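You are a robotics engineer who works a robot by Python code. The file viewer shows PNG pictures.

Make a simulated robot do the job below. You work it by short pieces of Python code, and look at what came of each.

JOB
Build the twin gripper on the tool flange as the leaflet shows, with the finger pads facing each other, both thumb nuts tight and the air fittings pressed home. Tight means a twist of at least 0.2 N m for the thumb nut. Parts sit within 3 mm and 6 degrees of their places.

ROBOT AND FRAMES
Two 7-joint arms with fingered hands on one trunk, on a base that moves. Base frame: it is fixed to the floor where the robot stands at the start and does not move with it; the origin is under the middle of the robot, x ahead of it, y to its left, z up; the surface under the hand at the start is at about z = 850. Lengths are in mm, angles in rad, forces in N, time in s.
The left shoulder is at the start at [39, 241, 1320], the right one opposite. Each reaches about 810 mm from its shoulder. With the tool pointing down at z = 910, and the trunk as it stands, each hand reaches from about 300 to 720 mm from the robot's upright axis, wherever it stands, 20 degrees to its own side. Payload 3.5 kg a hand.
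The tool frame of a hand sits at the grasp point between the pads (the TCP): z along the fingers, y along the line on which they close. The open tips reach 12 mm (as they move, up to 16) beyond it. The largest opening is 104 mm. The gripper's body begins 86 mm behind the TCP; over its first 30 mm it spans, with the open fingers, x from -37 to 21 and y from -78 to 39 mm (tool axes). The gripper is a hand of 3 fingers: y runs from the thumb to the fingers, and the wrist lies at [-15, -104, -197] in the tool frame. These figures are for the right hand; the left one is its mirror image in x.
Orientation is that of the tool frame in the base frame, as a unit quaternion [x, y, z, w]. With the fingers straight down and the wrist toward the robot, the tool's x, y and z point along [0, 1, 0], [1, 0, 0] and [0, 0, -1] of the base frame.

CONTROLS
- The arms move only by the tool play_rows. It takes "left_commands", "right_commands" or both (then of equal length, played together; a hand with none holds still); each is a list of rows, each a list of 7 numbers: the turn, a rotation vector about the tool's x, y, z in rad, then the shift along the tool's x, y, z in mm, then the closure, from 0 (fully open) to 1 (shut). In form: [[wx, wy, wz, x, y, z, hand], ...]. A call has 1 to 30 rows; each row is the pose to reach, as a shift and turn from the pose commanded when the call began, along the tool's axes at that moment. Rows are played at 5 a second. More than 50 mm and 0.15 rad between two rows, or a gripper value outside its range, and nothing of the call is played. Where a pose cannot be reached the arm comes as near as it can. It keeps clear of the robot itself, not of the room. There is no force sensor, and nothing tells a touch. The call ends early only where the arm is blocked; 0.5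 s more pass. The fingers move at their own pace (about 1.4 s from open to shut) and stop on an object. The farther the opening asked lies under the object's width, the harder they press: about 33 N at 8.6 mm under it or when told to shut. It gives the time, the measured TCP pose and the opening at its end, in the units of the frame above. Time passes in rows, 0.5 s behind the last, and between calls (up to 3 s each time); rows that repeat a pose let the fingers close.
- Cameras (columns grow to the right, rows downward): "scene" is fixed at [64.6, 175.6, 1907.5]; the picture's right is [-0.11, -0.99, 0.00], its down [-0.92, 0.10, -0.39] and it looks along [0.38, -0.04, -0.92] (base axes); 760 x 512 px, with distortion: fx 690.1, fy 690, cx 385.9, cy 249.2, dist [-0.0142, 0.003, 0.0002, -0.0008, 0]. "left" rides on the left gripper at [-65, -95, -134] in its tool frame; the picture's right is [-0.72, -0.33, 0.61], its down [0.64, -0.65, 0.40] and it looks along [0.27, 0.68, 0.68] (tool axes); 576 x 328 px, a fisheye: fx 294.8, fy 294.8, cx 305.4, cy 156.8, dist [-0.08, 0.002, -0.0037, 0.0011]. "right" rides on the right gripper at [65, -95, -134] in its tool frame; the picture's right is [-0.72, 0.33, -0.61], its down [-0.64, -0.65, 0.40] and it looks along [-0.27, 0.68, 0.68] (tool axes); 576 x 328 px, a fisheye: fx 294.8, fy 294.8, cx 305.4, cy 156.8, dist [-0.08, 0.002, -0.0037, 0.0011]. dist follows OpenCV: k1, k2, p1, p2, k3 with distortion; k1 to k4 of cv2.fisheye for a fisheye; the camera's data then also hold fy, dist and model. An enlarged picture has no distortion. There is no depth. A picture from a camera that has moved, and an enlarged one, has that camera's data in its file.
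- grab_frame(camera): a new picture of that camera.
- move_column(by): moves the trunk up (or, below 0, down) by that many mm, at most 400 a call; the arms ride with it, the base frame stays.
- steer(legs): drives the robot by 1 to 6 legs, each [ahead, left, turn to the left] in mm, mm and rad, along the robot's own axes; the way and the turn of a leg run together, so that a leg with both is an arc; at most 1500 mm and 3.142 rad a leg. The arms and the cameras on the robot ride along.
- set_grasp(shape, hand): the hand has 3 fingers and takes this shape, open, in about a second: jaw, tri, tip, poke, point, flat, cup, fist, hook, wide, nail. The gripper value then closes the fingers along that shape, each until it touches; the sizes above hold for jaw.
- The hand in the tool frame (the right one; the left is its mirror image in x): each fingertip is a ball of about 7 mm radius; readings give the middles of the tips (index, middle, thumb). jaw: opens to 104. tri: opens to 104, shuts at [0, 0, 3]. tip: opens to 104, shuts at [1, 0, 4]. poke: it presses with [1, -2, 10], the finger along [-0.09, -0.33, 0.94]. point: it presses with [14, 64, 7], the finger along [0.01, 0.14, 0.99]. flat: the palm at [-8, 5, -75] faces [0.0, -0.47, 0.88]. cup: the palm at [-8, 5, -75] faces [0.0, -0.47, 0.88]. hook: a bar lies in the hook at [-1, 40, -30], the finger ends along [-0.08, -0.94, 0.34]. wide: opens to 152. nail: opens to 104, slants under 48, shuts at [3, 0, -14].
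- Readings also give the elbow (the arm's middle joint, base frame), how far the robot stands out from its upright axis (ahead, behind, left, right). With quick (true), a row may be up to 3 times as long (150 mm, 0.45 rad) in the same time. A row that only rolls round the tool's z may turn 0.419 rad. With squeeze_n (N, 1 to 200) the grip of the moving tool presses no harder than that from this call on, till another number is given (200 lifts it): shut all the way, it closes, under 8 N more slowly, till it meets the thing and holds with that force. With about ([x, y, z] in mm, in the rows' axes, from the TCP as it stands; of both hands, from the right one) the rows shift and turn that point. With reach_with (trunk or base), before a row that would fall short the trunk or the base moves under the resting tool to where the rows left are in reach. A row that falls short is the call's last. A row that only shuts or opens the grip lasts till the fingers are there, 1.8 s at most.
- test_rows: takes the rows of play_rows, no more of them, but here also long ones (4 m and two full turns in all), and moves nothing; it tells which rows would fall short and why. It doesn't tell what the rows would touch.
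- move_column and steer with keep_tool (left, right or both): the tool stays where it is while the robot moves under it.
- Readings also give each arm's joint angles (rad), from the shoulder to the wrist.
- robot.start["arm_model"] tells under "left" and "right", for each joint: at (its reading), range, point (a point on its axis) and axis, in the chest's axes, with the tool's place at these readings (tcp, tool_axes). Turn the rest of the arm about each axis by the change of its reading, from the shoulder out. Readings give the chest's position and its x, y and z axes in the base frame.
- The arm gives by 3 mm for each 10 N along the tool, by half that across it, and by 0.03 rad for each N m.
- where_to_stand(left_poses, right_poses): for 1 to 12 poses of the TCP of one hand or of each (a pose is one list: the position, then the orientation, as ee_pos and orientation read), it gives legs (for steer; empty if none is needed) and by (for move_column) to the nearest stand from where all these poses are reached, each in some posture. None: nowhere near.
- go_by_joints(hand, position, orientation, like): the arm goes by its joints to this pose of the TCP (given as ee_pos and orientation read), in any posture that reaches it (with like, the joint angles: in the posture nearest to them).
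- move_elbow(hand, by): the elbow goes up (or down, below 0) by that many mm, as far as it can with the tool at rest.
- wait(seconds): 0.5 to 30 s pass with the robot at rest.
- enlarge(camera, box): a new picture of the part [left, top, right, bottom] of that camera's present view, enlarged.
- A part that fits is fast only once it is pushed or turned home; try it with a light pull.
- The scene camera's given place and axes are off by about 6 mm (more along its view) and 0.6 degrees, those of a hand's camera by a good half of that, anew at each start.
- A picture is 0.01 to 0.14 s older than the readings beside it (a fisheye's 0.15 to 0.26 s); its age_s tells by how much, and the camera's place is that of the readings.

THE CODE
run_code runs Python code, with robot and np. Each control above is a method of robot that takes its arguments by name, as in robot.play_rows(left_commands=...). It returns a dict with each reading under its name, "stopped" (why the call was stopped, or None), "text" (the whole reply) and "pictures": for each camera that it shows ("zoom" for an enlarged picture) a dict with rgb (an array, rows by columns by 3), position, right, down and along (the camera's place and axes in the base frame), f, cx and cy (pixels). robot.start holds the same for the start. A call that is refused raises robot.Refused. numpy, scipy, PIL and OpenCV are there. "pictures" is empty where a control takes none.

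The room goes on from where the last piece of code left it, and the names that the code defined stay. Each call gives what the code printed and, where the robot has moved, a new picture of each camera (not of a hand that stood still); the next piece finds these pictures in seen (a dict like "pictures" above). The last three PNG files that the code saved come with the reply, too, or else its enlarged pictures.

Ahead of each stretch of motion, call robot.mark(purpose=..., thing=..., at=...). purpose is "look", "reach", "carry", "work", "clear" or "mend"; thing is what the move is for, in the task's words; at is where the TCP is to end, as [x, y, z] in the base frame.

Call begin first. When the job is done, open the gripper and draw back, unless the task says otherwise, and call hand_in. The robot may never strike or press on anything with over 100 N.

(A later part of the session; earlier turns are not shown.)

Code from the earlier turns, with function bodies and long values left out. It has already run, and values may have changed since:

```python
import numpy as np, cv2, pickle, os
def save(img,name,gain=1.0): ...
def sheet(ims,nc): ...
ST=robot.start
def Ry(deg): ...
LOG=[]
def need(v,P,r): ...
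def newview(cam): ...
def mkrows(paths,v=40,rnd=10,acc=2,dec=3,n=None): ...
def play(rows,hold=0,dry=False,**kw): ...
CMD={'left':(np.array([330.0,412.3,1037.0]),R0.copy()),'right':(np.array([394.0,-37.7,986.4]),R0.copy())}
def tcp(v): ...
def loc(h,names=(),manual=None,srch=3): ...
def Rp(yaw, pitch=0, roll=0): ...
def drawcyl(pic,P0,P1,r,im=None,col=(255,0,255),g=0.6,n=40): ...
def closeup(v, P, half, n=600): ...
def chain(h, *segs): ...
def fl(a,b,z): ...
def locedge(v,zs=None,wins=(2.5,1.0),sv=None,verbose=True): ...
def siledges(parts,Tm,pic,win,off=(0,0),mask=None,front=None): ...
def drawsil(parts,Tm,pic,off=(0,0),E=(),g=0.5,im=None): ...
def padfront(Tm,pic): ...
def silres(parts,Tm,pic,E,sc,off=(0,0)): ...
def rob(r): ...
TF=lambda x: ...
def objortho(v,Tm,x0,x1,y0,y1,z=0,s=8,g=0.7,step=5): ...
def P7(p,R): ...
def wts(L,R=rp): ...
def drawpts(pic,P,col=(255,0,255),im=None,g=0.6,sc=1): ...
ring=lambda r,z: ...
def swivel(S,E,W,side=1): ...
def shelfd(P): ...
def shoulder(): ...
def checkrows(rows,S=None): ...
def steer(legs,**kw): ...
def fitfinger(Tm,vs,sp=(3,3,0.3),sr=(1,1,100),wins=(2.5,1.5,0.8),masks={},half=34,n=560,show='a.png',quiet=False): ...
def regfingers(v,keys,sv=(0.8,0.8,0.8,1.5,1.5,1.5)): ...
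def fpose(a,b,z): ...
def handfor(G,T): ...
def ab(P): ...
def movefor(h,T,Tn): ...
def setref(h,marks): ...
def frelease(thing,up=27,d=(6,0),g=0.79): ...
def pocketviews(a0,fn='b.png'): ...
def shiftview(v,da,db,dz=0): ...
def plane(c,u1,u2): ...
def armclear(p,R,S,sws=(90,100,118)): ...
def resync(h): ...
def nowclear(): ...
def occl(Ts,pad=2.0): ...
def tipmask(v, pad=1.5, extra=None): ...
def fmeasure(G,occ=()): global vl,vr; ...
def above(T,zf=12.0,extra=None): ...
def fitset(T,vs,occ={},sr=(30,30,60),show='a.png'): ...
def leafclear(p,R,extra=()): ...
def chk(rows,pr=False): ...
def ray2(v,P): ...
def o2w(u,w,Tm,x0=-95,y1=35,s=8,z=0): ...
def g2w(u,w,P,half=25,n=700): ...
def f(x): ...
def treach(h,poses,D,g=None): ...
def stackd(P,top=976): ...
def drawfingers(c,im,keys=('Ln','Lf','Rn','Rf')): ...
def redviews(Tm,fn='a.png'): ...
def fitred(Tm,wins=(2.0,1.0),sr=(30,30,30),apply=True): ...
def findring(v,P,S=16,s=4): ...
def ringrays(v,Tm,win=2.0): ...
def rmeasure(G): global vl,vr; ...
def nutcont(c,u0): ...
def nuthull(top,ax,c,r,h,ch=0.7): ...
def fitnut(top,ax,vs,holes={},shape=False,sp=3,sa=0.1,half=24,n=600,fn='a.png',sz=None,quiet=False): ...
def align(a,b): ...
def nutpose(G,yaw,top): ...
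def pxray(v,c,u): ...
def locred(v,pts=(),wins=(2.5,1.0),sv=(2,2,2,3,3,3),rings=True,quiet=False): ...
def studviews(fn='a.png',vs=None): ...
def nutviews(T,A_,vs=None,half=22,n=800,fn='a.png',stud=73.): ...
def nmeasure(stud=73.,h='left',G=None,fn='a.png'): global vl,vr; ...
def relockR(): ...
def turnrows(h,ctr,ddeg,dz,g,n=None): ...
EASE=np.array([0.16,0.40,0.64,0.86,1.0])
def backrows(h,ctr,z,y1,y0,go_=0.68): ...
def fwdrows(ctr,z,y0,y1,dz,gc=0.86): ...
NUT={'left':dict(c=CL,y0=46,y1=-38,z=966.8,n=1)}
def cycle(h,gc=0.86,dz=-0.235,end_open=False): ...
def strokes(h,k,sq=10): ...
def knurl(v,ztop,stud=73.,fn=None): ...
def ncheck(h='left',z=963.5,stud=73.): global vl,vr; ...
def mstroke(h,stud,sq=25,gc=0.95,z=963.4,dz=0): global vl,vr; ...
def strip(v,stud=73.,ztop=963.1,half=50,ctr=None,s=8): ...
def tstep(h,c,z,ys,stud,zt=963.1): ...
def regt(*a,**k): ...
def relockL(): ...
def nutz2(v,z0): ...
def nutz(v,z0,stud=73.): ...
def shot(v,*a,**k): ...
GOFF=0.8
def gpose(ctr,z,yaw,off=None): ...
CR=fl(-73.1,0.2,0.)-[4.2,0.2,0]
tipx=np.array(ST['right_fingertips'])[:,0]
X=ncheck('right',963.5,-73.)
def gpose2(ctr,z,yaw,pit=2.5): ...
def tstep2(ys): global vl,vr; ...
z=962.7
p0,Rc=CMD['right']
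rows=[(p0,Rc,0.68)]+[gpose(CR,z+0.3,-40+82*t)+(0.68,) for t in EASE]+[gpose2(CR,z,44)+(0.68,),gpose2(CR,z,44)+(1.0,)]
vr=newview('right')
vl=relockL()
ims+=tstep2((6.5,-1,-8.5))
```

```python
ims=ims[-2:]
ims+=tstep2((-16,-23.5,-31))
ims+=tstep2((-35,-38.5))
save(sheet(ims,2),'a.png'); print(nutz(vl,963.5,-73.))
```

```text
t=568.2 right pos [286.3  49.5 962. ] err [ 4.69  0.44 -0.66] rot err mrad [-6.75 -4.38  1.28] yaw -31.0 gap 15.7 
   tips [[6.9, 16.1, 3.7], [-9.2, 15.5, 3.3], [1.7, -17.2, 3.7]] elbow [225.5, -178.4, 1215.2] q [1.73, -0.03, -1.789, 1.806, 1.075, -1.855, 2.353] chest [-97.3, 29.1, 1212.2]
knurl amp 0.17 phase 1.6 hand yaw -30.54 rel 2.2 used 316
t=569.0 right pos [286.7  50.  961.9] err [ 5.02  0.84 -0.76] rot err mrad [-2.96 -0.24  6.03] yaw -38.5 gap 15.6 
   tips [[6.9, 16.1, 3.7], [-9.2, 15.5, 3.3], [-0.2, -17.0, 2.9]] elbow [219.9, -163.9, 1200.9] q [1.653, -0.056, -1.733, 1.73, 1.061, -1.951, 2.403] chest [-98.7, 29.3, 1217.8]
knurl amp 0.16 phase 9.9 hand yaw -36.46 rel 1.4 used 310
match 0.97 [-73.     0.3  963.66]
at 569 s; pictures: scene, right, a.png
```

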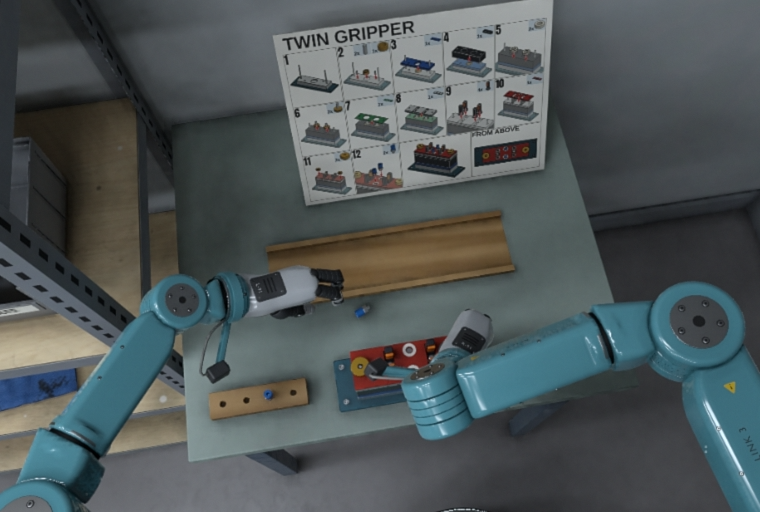

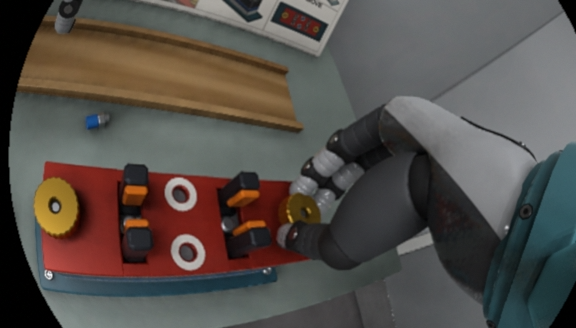

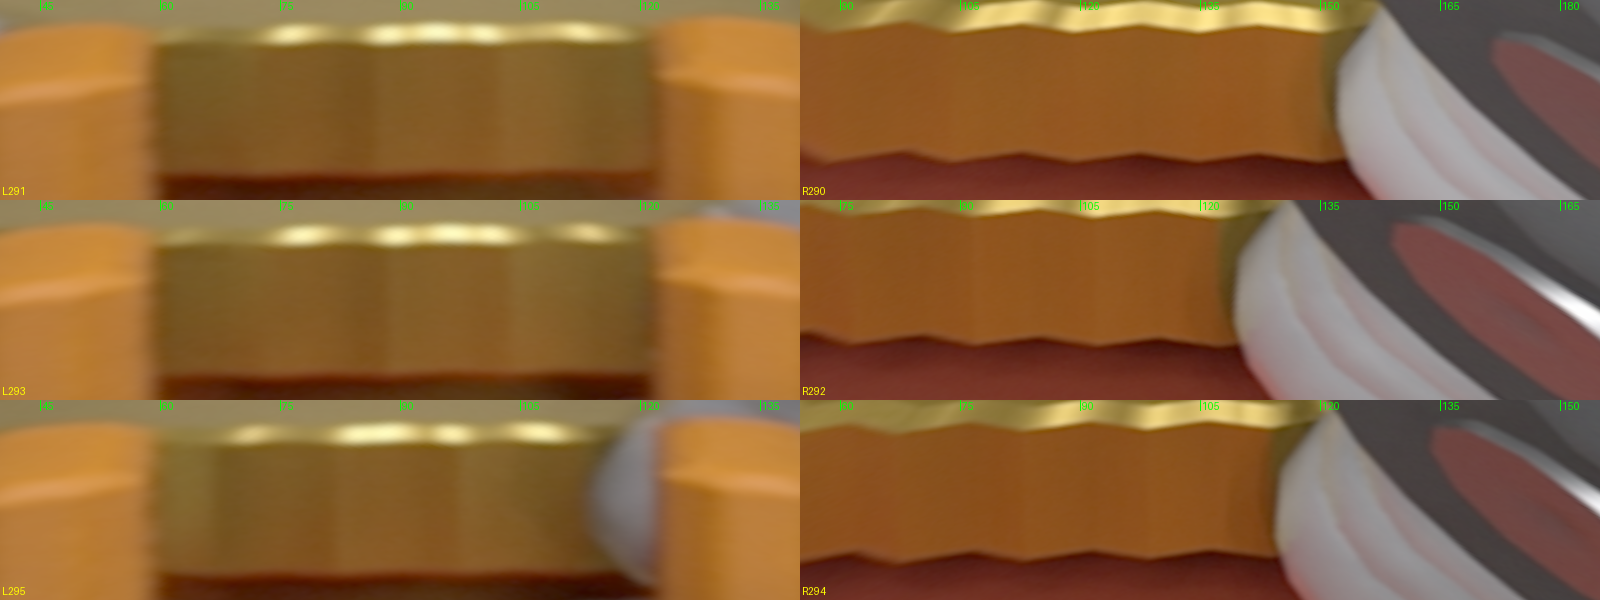

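```python
def regripR():
    global vl,vr
    p0,Rc=CMD['right']; y=np.degrees(np.arctan2(Rc[1,1],Rc[0,1]))
    rows=[(p0,Rc,0.68),gpose(CR,z+0.3,y+4)+(0.68,)]+[gpose(CR,z+0.3,y+4+(37-y)*t)+(0.68,) for t in EASE]+[gpose2(CR,z,44)+(0.68,),gpose2(CR,z,44)+(1.0,)]
    play({'right':rows},squeeze_n=40)
    vr=newview('right'); locred(vr,wins=(4,2,1.0),quiet=True); knurl(vr,963.4,-73.); vl=relockL(); need(vl,fl(-73.,0,958.),16); return [strip(vl,-73.,963.6),strip(vr,-73.,963.4)]
ims=regripR()
ims+=tstep2((37,29,21,14))
ims+=tstep2((6.5,-1,-8.5))
save(sheet(ims,2),'a.png')
```

```text
t=573.1 right pos [286.1  47.5 961.1] err [ 4.37 -0.52 -1.56] rot err mrad [-4.11  0.82 -5.41] yaw 44.0 gap 14.7 
   tips [[11.7, 16.4, 3.2], [-4.8, 17.1, 3.2], [-0.1, -16.1, 3.1]] elbow [207.3, -307.6, 1233.7] q [1.792, 0.419, -1.883, 2.075, 0.86, -0.927, 1.192] chest [-96.8, 29.2, 1215.6]
knurl amp 0.15 phase 10.3 hand yaw 43.86 rel 11.4 used 338
t=574.3 right pos [284.7  48.5 962.5] err [ 3.19  0.09 -0.16] rot err mrad [-4.23  1.78  3.76] yaw 14.0 gap 13.1 
   tips [[11.4, 14.1, 3.4], [-4.8, 17.1, 3.2], [-5.9, -15.7, 2.5]] elbow [219.3, -260.4, 1218.2] q [1.731, 0.26, -1.817, 2.08, 0.789, -1.401, 1.716] chest [-98.1, 29.4, 1217.2]
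knurl amp 0.19 phase 10.0 hand yaw 14.31 rel 10.7 used 347
t=575.4 right pos [285.   41.9 961.2] err [ 3.5  -6.85 -1.46] rot err mrad [-13.37   4.92  -2.02] yaw -8.5 gap 15.5 
   tips [[4.7, 17.4, 3.8], [-7.4, 11.1, 1.7], [0.7, -14.3, 2.2]] elbow [226.8, -219.9, 1208.0] q [1.698, 0.122, -1.777, 1.984, 0.885, -1.703, 2.03] chest [-97.9, 26.2, 1215.8]
knurl amp 0.16 phase 12.0 hand yaw -8.20 rel 5.2 used 349
at 575 s; pictures: scene, right, a.png
```

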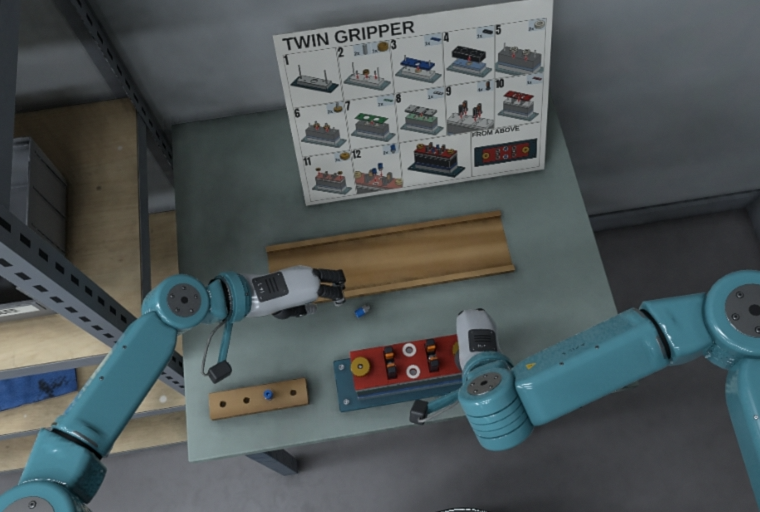

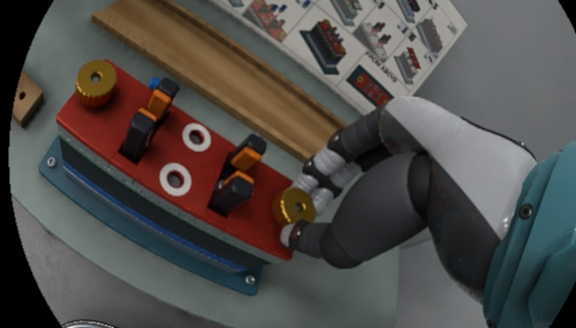

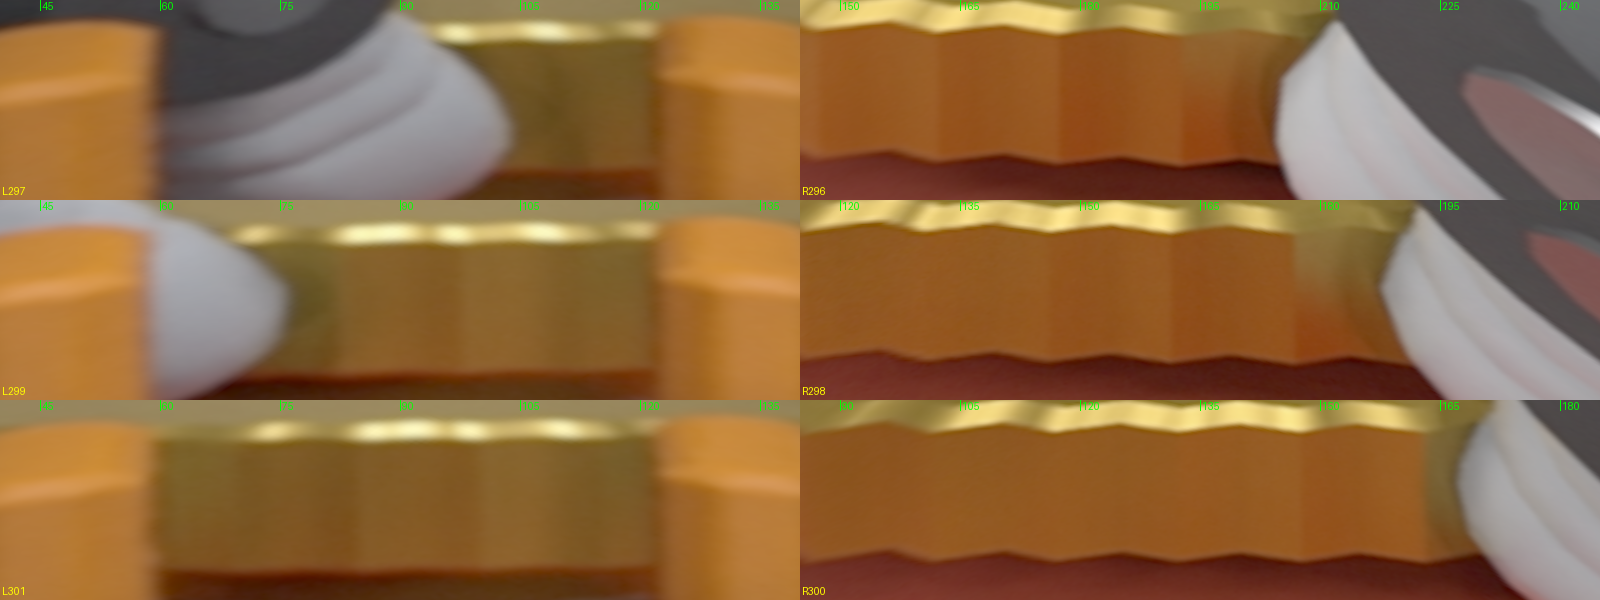

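```python
p0,Rc=CMD['right']
rows=[(p0,Rc,0.68),gpose2(CR,z,-2)+(0.68,),gpose2(CR,z,6)+(0.68,),gpose2(CR,z,14)+(0.68,),gpose2(CR,z,20)+(0.68,),gpose2(CR,z,20)+(0.68,)]
play({'right':rows},squeeze_n=30)
vr=newview('right'); locred(vr,wins=(4,2,1.0)); knurl(vr,963.4,-73.); p,R=tcp(vr); print('nut in tool',R.T@(fl(-73.1,0.2,963.3)-p))
vl=relockL(); X=nutz(vl,963.5,-73.); print(X); nutviews(fl(-73.,X[1],X[2]),np.array([0,0,1.]),vs=(vl,vr),stud=-73.,half=35)
```

```text
t=577.6 right pos [286.5  49.5 961.4] err [ 4.96  1.18 -1.26] rot err mrad [-6.93 -3.53 -6.61] yaw 20.0 gap 34.6 
   tips [[8.6, 23.5, 3.5], [-7.7, 24.5, 4.7], [-0.3, -25.2, 3.3]] elbow [216.1, -275.9, 1221.3] q [1.737, 0.291, -1.826, 2.091, 0.777, -1.326, 1.63] chest [-97.9, 28.9, 1216.6]
R302 e [  2.21   3.45  -0.81   6.99  -0.36 -30.25] tcp-cmd [ 5.54  0.41 -1.23] rings [1.0, 1.0] long1:29:-0.10 short1:6:-0.12 long-1:40:0.00 short-1:6:0.03 pts [0.1, 0.07]
knurl amp 0.15 phase 12.7 hand yaw 18.06 rel 9.6 used 383
nut in tool [ 0.24 -0.39 -1.89]
match 0.96 [-73.     0.55 963.61]
at 578 s; pictures: scene, right, a.png
```

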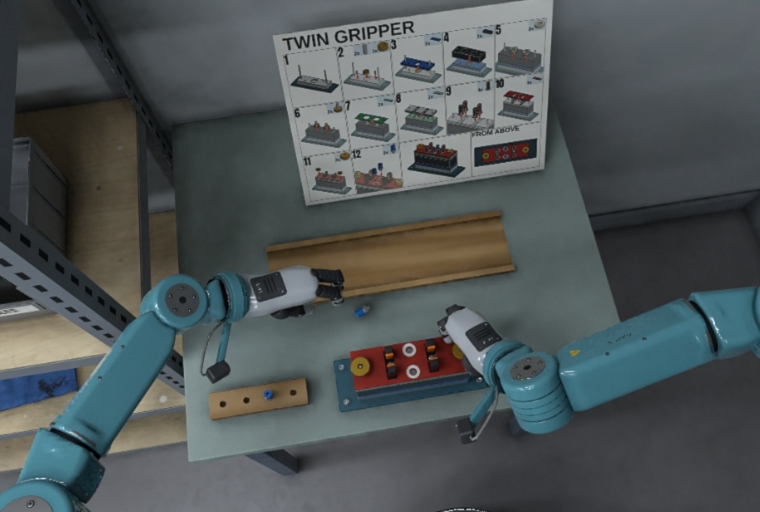

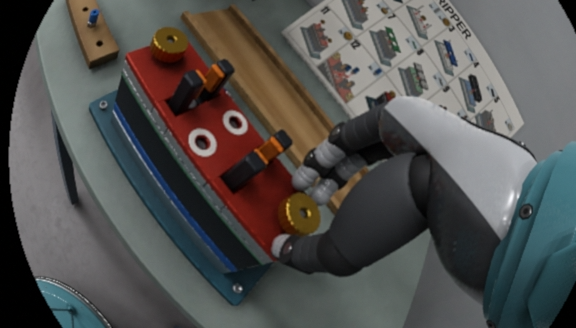

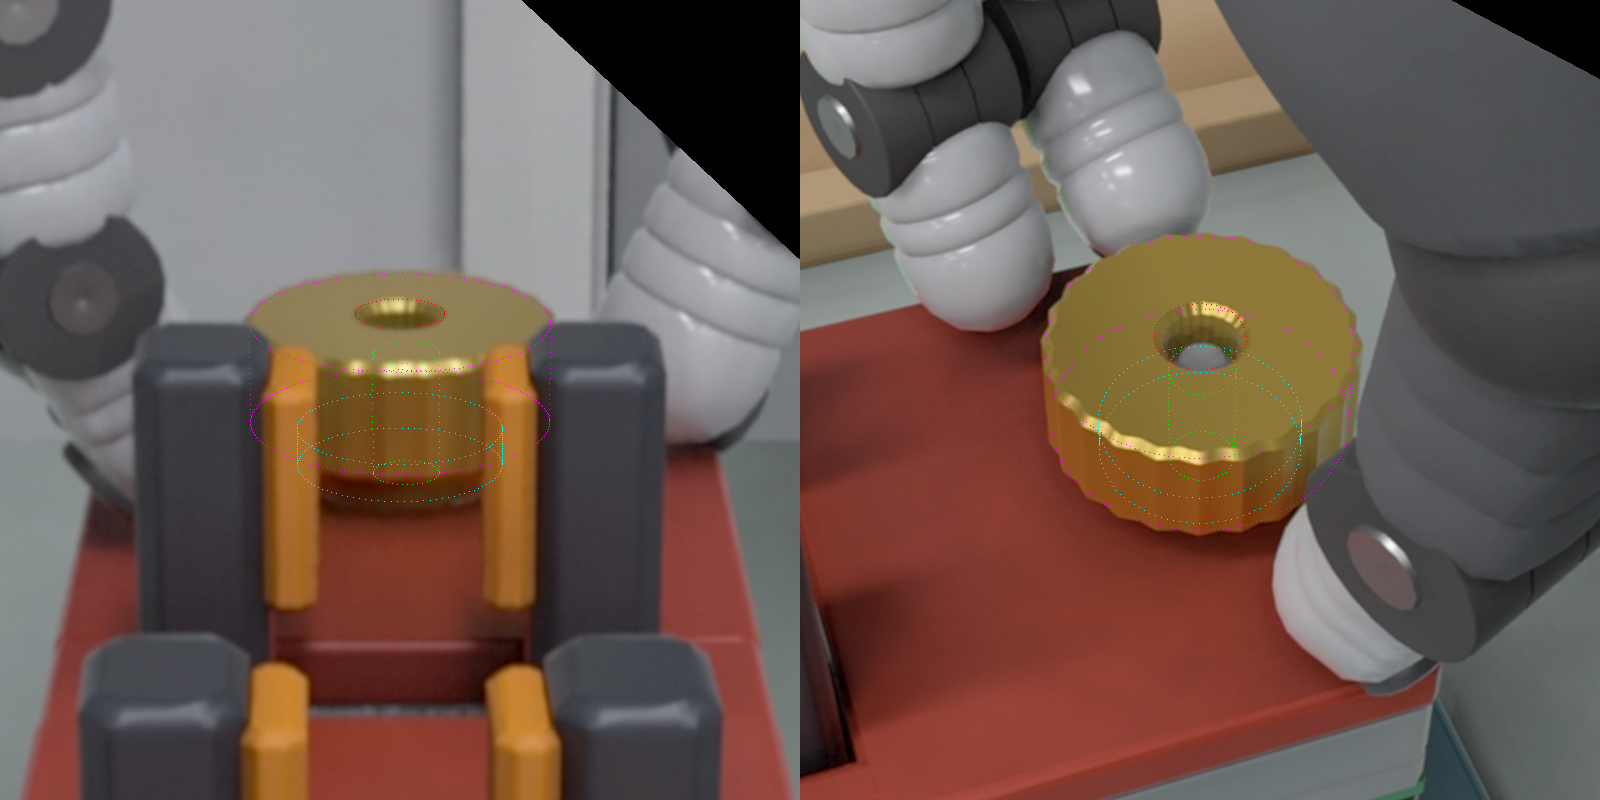

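```python
play({'right':[gpose2(CR,z,20)+(1.0,)]},squeeze_n=30)
ims=[]
for ys in ((16,12.5),(8.7,5),(1.2,-2.5),(-6.2,-10)):
    ims+=tstep2(ys)
    e=np.array(ST['right_ee_pos'])-CMD['right'][0]-[4.3,0.6,-1]
    if np.hypot(*e[:2])>3.2: print('side load, stop'); break
save(sheet(ims,2),'a.png')
```

```text
t=578.9 right pos [286.5  49.3 961. ] err [ 4.96  0.98 -1.66] rot err mrad [-5.93 -1.95  0.63] yaw 20.0 gap 18.9 
   tips [[8.8, 14.9, 4.9], [-8.6, 15.8, 4.0], [1.0, -17.4, 2.7]] elbow [219.6, -270.7, 1221.9] q [1.737, 0.295, -1.826, 2.093, 0.775, -1.319, 1.625] chest [-97.9, 28.9, 1216.6]
t=579.7 right pos [284.8  50.4 961.6] err [ 3.29  1.97 -1.06] rot err mrad [-2.93 -3.65 -1.31] yaw 12.5 gap 16.2 
   tips [[9.6, 14.1, 4.0], [-11.2, 15.2, 4.5], [-0.8, -15.8, 2.0]] elbow [224.1, -255.8, 1220.6] q [1.737, 0.246, -1.82, 2.079, 0.792, -1.428, 1.752] chest [-97.9, 28.7, 1216.2]
knurl amp 0.17 phase 12.9 hand yaw 13.30 rel 14.6 used 329
t=580.4 right pos [284.7  50.7 961.6] err [ 3.21  2.16 -1.06] rot err mrad [ 1.14 -7.26  4.68] yaw 5.0 gap 15.4 
   tips [[9.6, 14.1, 4.0], [-10.2, 15.8, 3.7], [-3.4, -16.4, 1.8]] elbow [220.0, -244.0, 1213.4] q [1.719, 0.202, -1.803, 2.056, 0.808, -1.529, 1.855] chest [-97.7, 28.8, 1216.3]
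knurl amp 0.14 phase 13.0 hand yaw 5.76 rel 7.3 used 338
t=581.2 right pos [285.3  50.9 961.6] err [ 3.81  2.24 -1.06] rot err mrad [ 0.86 -1.67  2.61] yaw -2.5 gap 15.4 
   tips [[9.6, 14.1, 4.0], [-7.0, 17.5, 4.7], [-4.0, -15.9, 2.0]] elbow [222.4, -230.2, 1210.0] q [1.7, 0.155, -1.782, 2.016, 0.84, -1.628, 1.953] chest [-97.8, 29.1, 1216.3]
knurl amp 0.19 phase 12.5 hand yaw -1.03 rel 13.5 used 344
t=582.0 right pos [284.8  50.2 961.4] err [ 3.3   1.43 -1.26] rot err mrad [-3.72 -2.88  8.77] yaw -10.0 gap 15.5 
   tips [[9.6, 14.1, 4.0], [-11.7, 14.1, 2.5], [-3.3, -15.9, 1.2]] elbow [222.5, -216.6, 1210.3] q [1.702, 0.105, -1.775, 1.974, 0.887, -1.71, 2.053] chest [-98.5, 29.5, 1214.1]
knurl amp 0.18 phase 5.0 hand yaw -9.40 rel 14.4 used 345
at 582 s; pictures: scene, right, a.png
```

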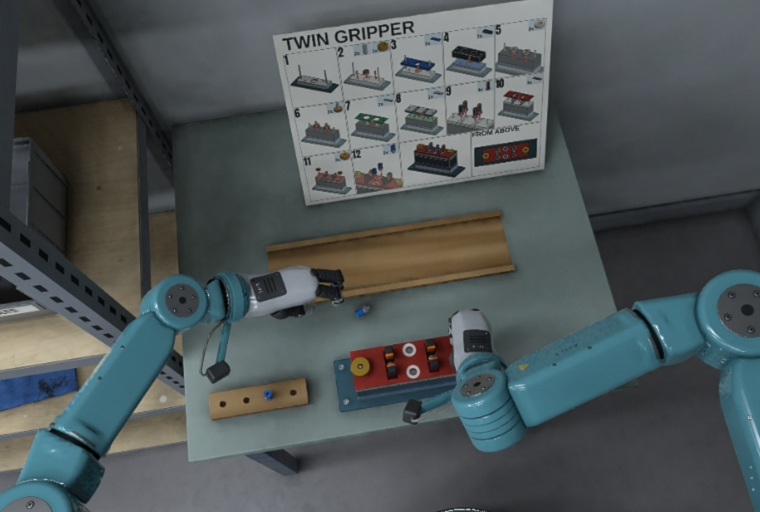

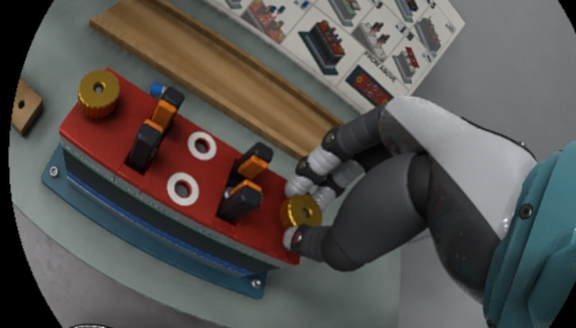

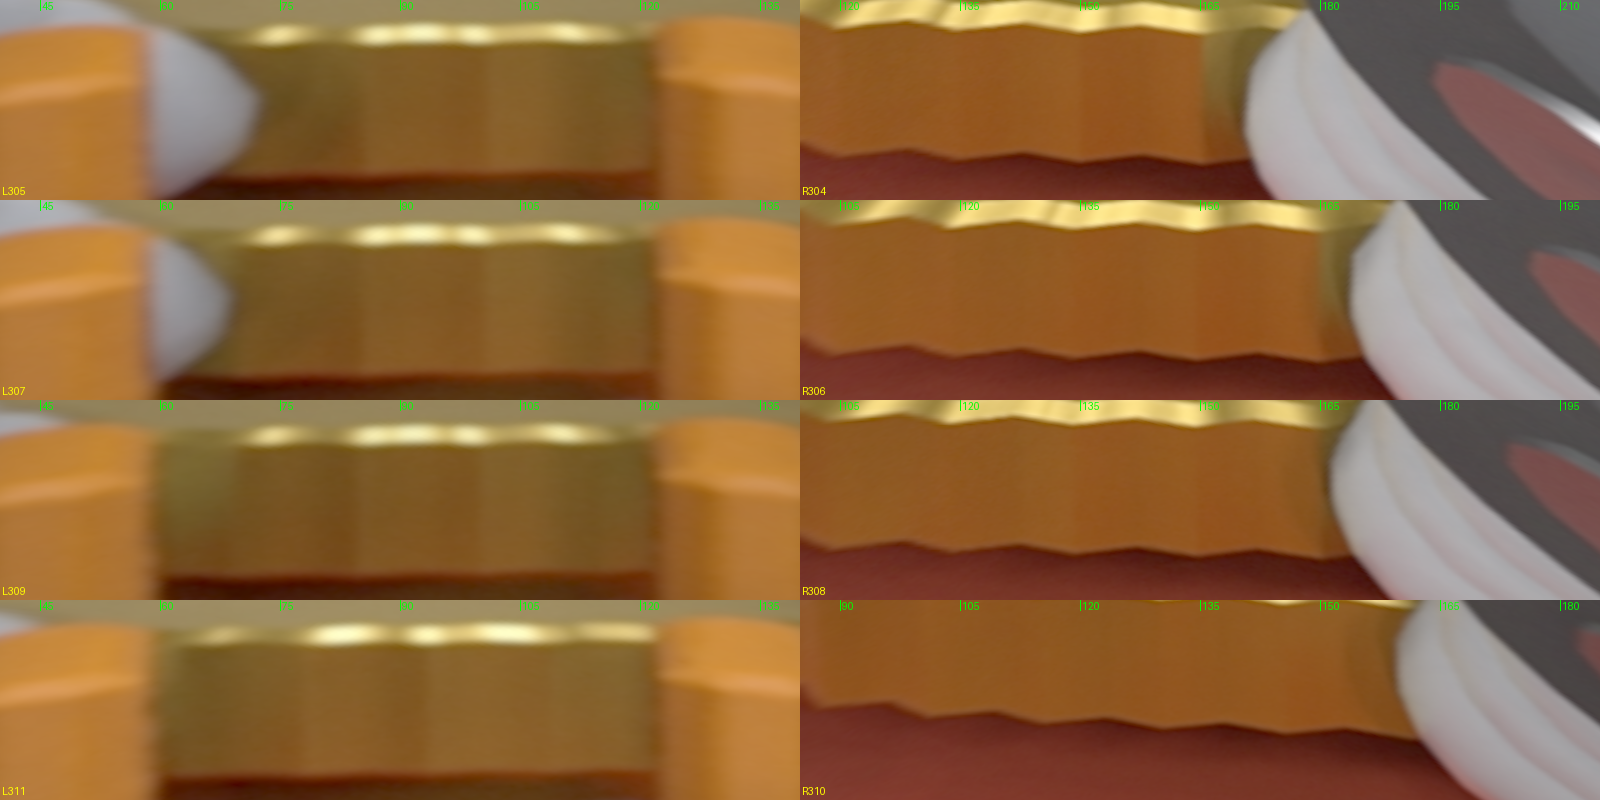

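```python
ims=ims[-2:]
for ys in ((-13.7,-17.5),(-21.2,-25),(-28.7,-32.5),(-36.2,-40)):
    ims+=tstep2(ys)
    e=np.array(ST['right_ee_pos'])-CMD['right'][0]-[4.3,0.6,-1]
    if np.hypot(*e[:2])>3.2: print('side load, stop'); break
save(sheet(ims,2),'a.png')
```

```text
t=583.0 right pos [283.2  41.1 961.5] err [ 1.67 -7.78 -1.16] rot err mrad [-11.68   1.09  -1.41] yaw -17.5 gap 14.4 
   tips [[7.9, 18.4, 5.4], [-10.4, 5.8, 0.0], [3.2, -15.5, 1.7]] elbow [224.4, -206.2, 1204.4] q [1.681, 0.07, -1.754, 1.927, 0.93, -1.806, 2.145] chest [-98.8, 27.2, 1214.1]
knurl amp 0.11 phase 11.7 hand yaw -17.45 rel 14.1 used 354
side load, stop
at 583 s; pictures: scene, right, a.png
```

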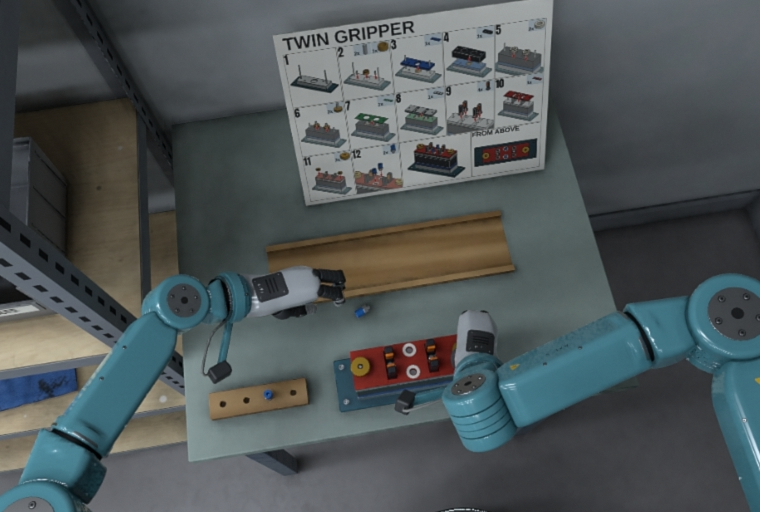

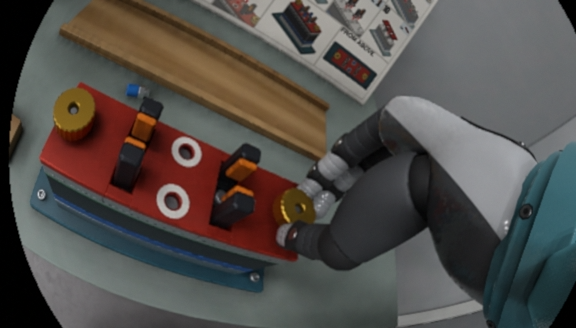

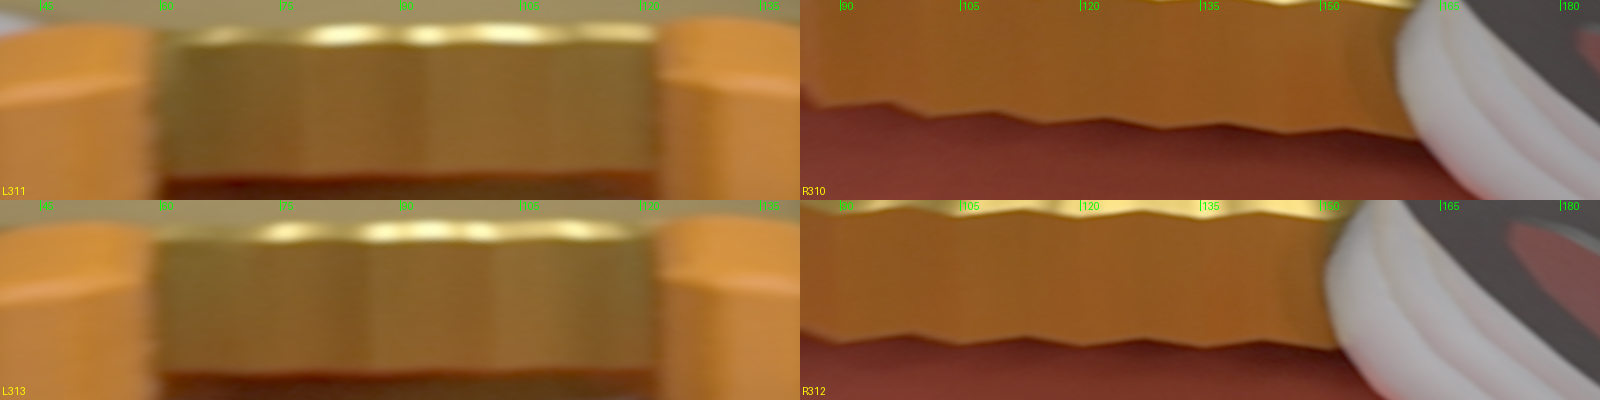

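```python
def gpose2(ctr,z,yaw,pit=2.5,ox=-1.6):
    R=Rp(yaw,pit); return np.r_[ctr[:2],z]-R@[ox,GOFF,1.5]+[0,0,-1.5],R
p0,Rc=CMD['right']
rows=[(p0,Rc,0.68)]+[gpose2(CR,z,y)+(0.68,) for y in (-11,-3,5,13,20,24)]+[gpose2(CR,z,24)+(1.0,)]
play({'right':rows},squeeze_n=26)
vr=newview('right'); locred(vr,wins=(4,2,1.0),quiet=True); knurl(vr,963.4,-73.)
ims=[]
for ys in ((18,10,1.5),(-2.2,-6),(-9.7,-13.5),(-17.2,-21),(-24.7,-28.5)):
    ims+=tstep2(ys)
    e=np.array(ST['right_ee_pos'])-CMD['right'][0]-[4.3,0.6,-1]
    if np.hypot(*e[:2])>3.2: print('side load, stop'); break
save(sheet(ims,2),'a.png')
```

```text
t=586.7 right pos [284.2  50.8 962.4] err [ 3.29  1.07 -0.26] rot err mrad [-4.45 -2.14 -1.44] yaw 24.0 gap 21.6 
   tips [[9.1, 15.7, 3.8], [-9.6, 18.0, 4.3], [-0.6, -17.8, 2.3]] elbow [217.3, -276.6, 1225.8] q [1.756, 0.312, -1.838, 2.1, 0.782, -1.258, 1.571] chest [-98.2, 29.5, 1214.8]
knurl amp 0.14 phase 14.3 hand yaw 23.97 rel 5.3 used 352
t=587.7 right pos [285.   54.7 962.7] err [3.55 4.51 0.04] rot err mrad [4.83 4.07 9.31] yaw 1.5 gap 17.8 
   tips [[8.8, 11.3, 3.9], [-9.1, 18.8, 3.8], [-3.3, -15.5, 1.8]] elbow [222.6, -237.4, 1216.8] q [1.712, 0.173, -1.794, 2.032, 0.829, -1.564, 1.902] chest [-98.0, 31.4, 1215.4]
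knurl amp 0.18 phase 13.5 hand yaw 5.49 rel 8.0 used 303
side load, stop
at 588 s; pictures: scene, right, left, a.png
```

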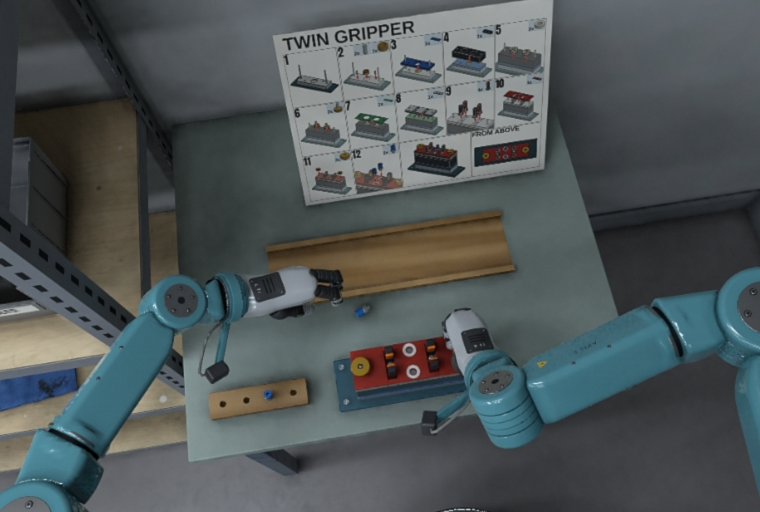

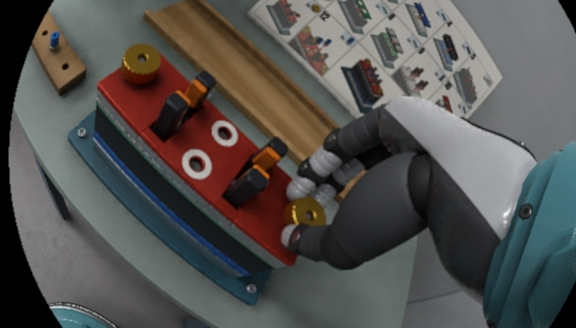

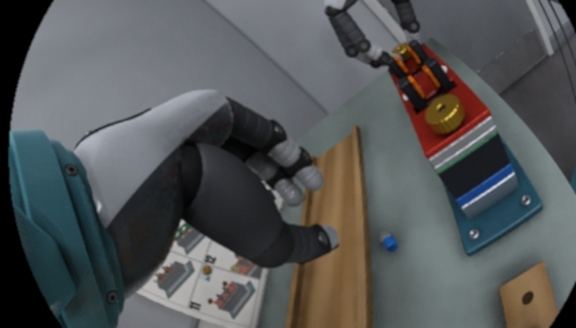

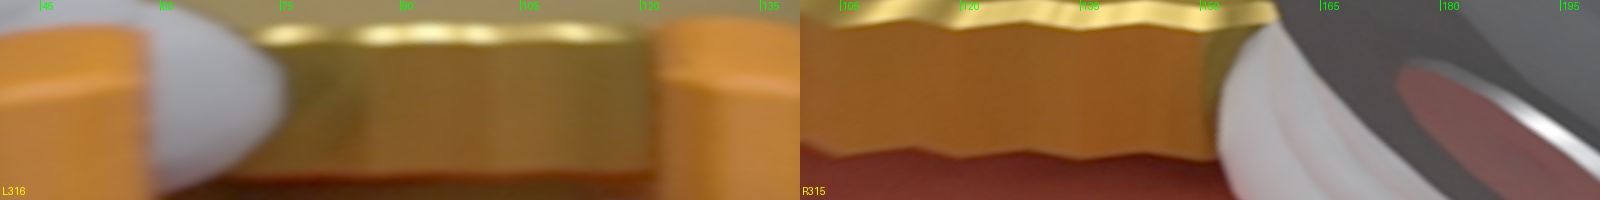

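```python
for ys in ((-2.2,-6),(-9.7,-13.5),(-17.2,-21)):
    ims+=tstep2(ys)
    e=np.array(ST['right_ee_pos'])-CMD['right'][0]-[4.3,0.6,-1]
    if np.hypot(*e[:2])>5.5: print('side load, stop'); break
save(sheet(ims,2),'a.png')
```

```text
t=588.6 right pos [284.1  54.3 961.6] err [ 2.44  4.   -1.06] rot err mrad [-3.58 -1.5   5.58] yaw -6.0 gap 17.6 
   tips [[9.9, 12.3, 2.7], [-10.4, 18.9, 3.9], [-4.4, -14.8, 1.7]] elbow [223.1, -219.6, 1207.5] q [1.695, 0.12, -1.777, 1.986, 0.86, -1.67, 1.998] chest [-98.8, 30.1, 1218.0]
knurl amp 0.18 phase 14.1 hand yaw -5.42 rel 4.5 used 318
t=589.2 right pos [285.3  53.7 961.4] err [ 3.41  3.32 -1.26] rot err mrad [ 1.99  0.7  18.72] yaw -13.5 gap 16.6 
   tips [[9.9, 12.3, 2.7], [-8.0, 18.9, 4.3], [-4.4, -14.8, 1.7]] elbow [224.4, -208.3, 1202.2] q [1.676, 0.082, -1.758, 1.941, 0.89, -1.747, 2.082] chest [-98.8, 29.8, 1218.0]
knurl amp 0.17 phase 13.4 hand yaw -9.81 rel 8.2 used 322
t=590.0 right pos [292.   52.8 962.3] err [ 9.88  2.38 -0.36] rot err mrad [ 2.91 -4.38  2.35] yaw -21.0 gap 14.0 
   tips [[7.3, 7.6, 1.6], [-8.3, 13.9, 3.6], [11.9, 4.2, -3.7]] elbow [224.8, -194.6, 1201.8] q [1.667, 0.033, -1.747, 1.868, 0.934, -1.82, 2.182] chest [-96.1, 30.6, 1216.2]
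knurl amp 0.43 phase 13.9 hand yaw -20.67 rel 4.6 used 236
side load, stop
at 590 s; pictures: scene, right, a.png
```

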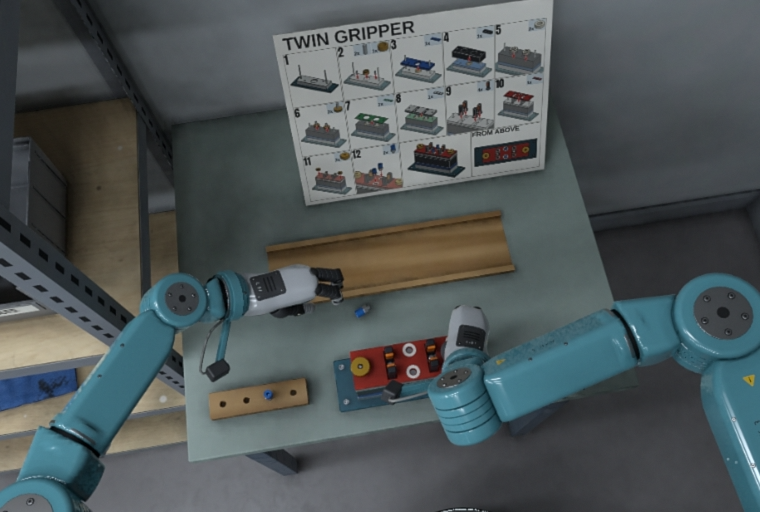

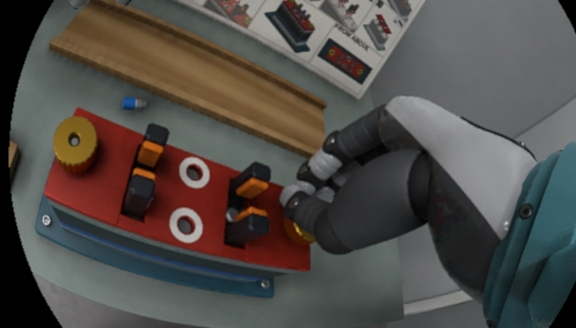

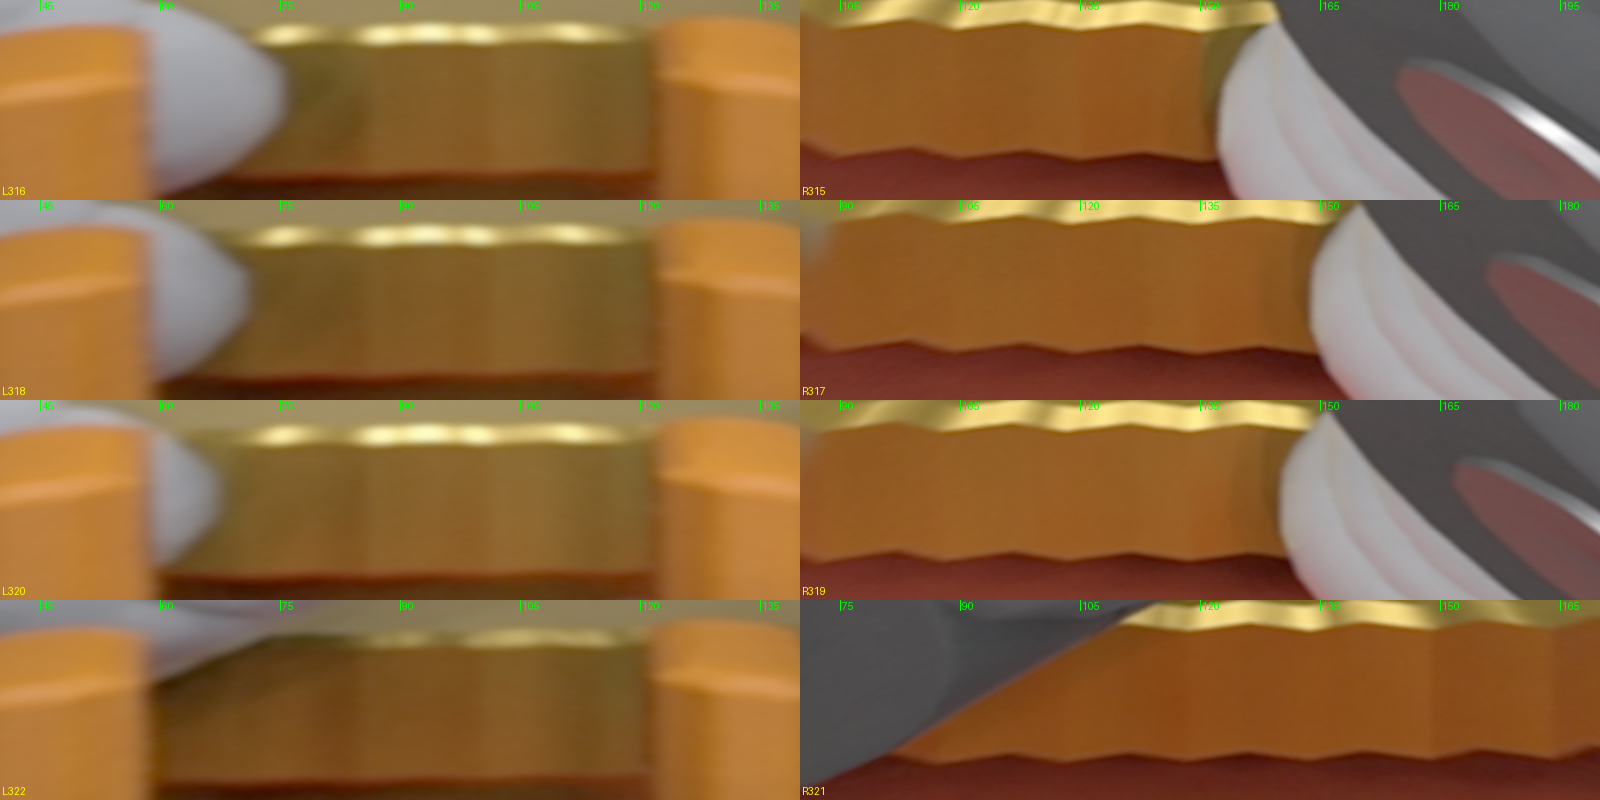

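```python
p0,Rc=CMD['right']; Rv=Rp(60,15); end=np.array([321.,4,999])
robot.mark(purpose='clear',thing='second thumb nut',at=list(map(float,end)))
rows=chain('right',([(p0+[0,0,1.5],Rc,0.72),(p0+[0,0,3],Rc,0.70),(p0+[0,0,4],Rc,0.70),(p0+[0,0,14],Rc,0.70),(p0+[0,0,27],Rc,0.70)],None))
play({'right':rows},squeeze_n=6)
F1=np.array([271.2,338.9,883.1]); pF=np.r_[F1[:2],912.]-[1.3,0,0]-[4.8,-0.5,-1.5]
rw=mkrows({'left':[(np.array([300.,320,965]),Rp(-15,5),0.76),(pF+[0,0,15],Ry(3),0.77),(pF,Ry(3),0.77)],'right':[(end,Rv,0.7)]},v=30,rnd=12); print(chk(rw['left']))
print([round(stackd(a+np.array([[0,32,11],[0,-32,11],[-17,28,11],[17,28,11],[-20,40,-30]])@Ra.T,976)) for a,Ra,_ in rw['left']])
print([round(stackd(a+np.array([[0,32,11],[0,-32,11],[-17,28,11],[17,28,11],[0,-45,-20]])@Ra.T,976)) for a,Ra,_ in rw['right']])
assert chk(rw['left'])[3]>25
robot.mark(purpose='reach',thing='air fitting in the holder',at=[271.0,339.0,880.5])
play(rw,hold=1)
vl,_=loc('left',('scr1','scr2')); locedge(vl,(951,957)); pl_,Rl_=tcp(vl); vr=newview('right'); locred(vr,wins=(4,2,1.0))
ims=[]
for v in (vl,vr):
    c=closeup(v,F1+[0,0,-8],30,800); ims.append(drawcyl(c,F1,F1-[0,0,13.5],6.15))
save(sheet(ims,2),'a.png')
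for e in LOG[:400]:
    pass
print(type(LOG),len(LOG),LOG[5] if len(LOG)>5 else None)
```

```text
t=591.5 right pos [285.2  50.3 987.2] err [ 3.08 -0.12 -2.46] rot err mrad [-2.1  -0.54  1.08] yaw -21.0 gap 31.2 
   tips [[7.5, 23.5, 4.7], [-8.5, 22.9, 4.3], [-0.2, -24.6, 3.4]] elbow [224.5, -192.6, 1230.2] q [1.772, 0.031, -1.738, 1.897, 1.047, -1.815, 2.203] chest [-97.8, 29.3, 1214.8]
(17, np.float64(267.0), np.float64(441.0), np.float64(97.0), np.float64(251.0))
[55, 53, 51, 50, 51, 54, 57, 62, 69, 76, 84, 90, 96, 104, 111, 113, 113]
[4, 4, 2, 2, 2, 5, 11, 15, 16, 17, 18, 19, 19, 20, 20, 21, 21]
t=595.4 left pos [270.9 337.6 913. ] err [ 5.8 -1.8 -0.5] rot err mrad [ 0.15 -5.65 -4.28] yaw 3.0 gap 25.0 
   tips [[-8.7, 19.4, 4.2], [8.9, 19.2, 3.8], [-0.2, -20.2, 2.7]] elbow [11.8, 559.5, 1206.0] q [1.742, 1.372, -2.07, 2.358, 0.571, -1.026, 1.382] chest [-97.5, 29.3, 1215.7]
t=595.4 right pos [325.4   3.7 998.1] err [ 4.4 -0.3 -0.9] rot err mrad [-1.72  2.17 -0.46] yaw 60.0 gap 31.0 
   tips [[7.5, 23.5, 4.7], [-8.5, 22.9, 4.3], [-0.2, -24.6, 3.4]] elbow [172.7, -370.2, 1280.6] q [2.019, 0.632, -2.15, 2.04, 0.899, -0.309, 0.89] chest [-97.5, 29.3, 1215.7]
L323 e [-1.05  1.65 -1.04  1.93  1.78  0.59] tcp [269.78 340.09 910.48] tcp-cmd [ 4.68  0.69 -3.02] rot [ 1.12 -3.72 -2.38]
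     long1:6:0.08 short1:10:0.06 long-1:7:0.00
R324 e [-1.22  0.19  0.67 -0.4  -0.36  0.38] tcp-cmd [3.46 0.03 0.16] rings [0.53, 0.82] long1:23:-0.15 short1:16:0.00 long-1:39:0.00 short-1:11:-0.10 pts [0.02]
<class 'list'> 231 {'stopped': None, 'text': "time: 9.4\nleft_ee_pos: [267.6, 410.0, 875.2]\nleft_orientation: [0.832, 0.554, 0.001, -0.001]\nleft_finger_gap: 1.4\nleft_shape: tri\nleft_fingertips: [[-8.3, 7.5, 4.8], [8.5, 9.1, 3.9], [0.8, -14.5, 4.4]]\nleft_joint angles: [-0.421, 0.752, 0.473, 2.302, 1.018, -1.213, -0.185]\nleft_elbow: [-93.3, 502.3, 1014.6]\nright_ee_pos: [400.5, -68.8, 935.8]\nright_orientation: [0.258, 0.966, -0.002, 0.001]\nright_finger_gap: 103.4\nright_shape: jaw\nright_fingertips: [[5.9, 58.2, 2.8], [-11.6, 58.6, 4.4], [-0.2, -58.4, 2.3]]\nright_joint angles: [0.642, 0.302, -0.342, 1.936, 0.853, -1.688, -0.367]\nright_elbow: [159.5, -275.4, 970.8]\nleft joints allow a turn about the tool's z of: [3.665, -1.92]\ntrunk travel left (down, up): [-305.0, 449.0]\nrobot x, y, heading: [-76.8, 47.2, -0.001]\nstands out: [526.0, 240.0, 527.0, 386.0]\nchest position: [-27.3, 45.7, 1212.0]\nchest axes: [[0.9925, 0.0003, -0.1222], [-0.0002, 1.0, 0.0002], [0.1222, -0.0002, 0.9925]]", 'time': 9.4, 'left_ee_pos': [267.6, 410.0, 875.2], 'left_orientation': [0.832, 0.554, 0.001, -0.001], 'left_finger_gap': 1.4, 'left_shape': 'tri', 'left_fingertips': [[-8.3, 7.5, 4.8], [8.5, 9.1, 3.9], [0.8, -14.5, 4.4]], 'left_joint angles': [-0.421, 0.752, 0.473, 2.302, 1.018, -1.213, -0.185], 'left_elbow': [-93.3, 502.3, 1014.6], 'right_ee_pos': [400.5, -68.8, 935.8], 'right_orientation': [0.258, 0.966, -0.002, 0.001], 'right_finger_gap': 103.4, 'right_shape': 'jaw', 'right_fingertips': [[5.9, 58.2, 2.8], [-11.6, 58.6, 4.4], [-0.2, -58.4, 2.3]], 'right_joint angles': [0.642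, 0.302, -0.342, 1.936, 0.853, -1.688, -0.367], 'right_elbow': [159.5, -275.4, 970.8], "left joints allow a turn about the tool's z of": [3.665, -1.92], 'trunk travel left (down, up)': [-305.0, 449.0], 'robot x, y, heading': [-76.8, 47.2, -0.001], 'stands out': [526.0, 240.0, 527.0, 386.0], 'chest position': [-27.3, 45.7, 1212.0], 'chest axes': [[0.9925, 0.0003, -0.1222], [-0.0002, 1.0, 0.0002], [0.1222, -0.0002, 0.9925]]}
at 595 s; pictures: scene, right, left, a.png
```

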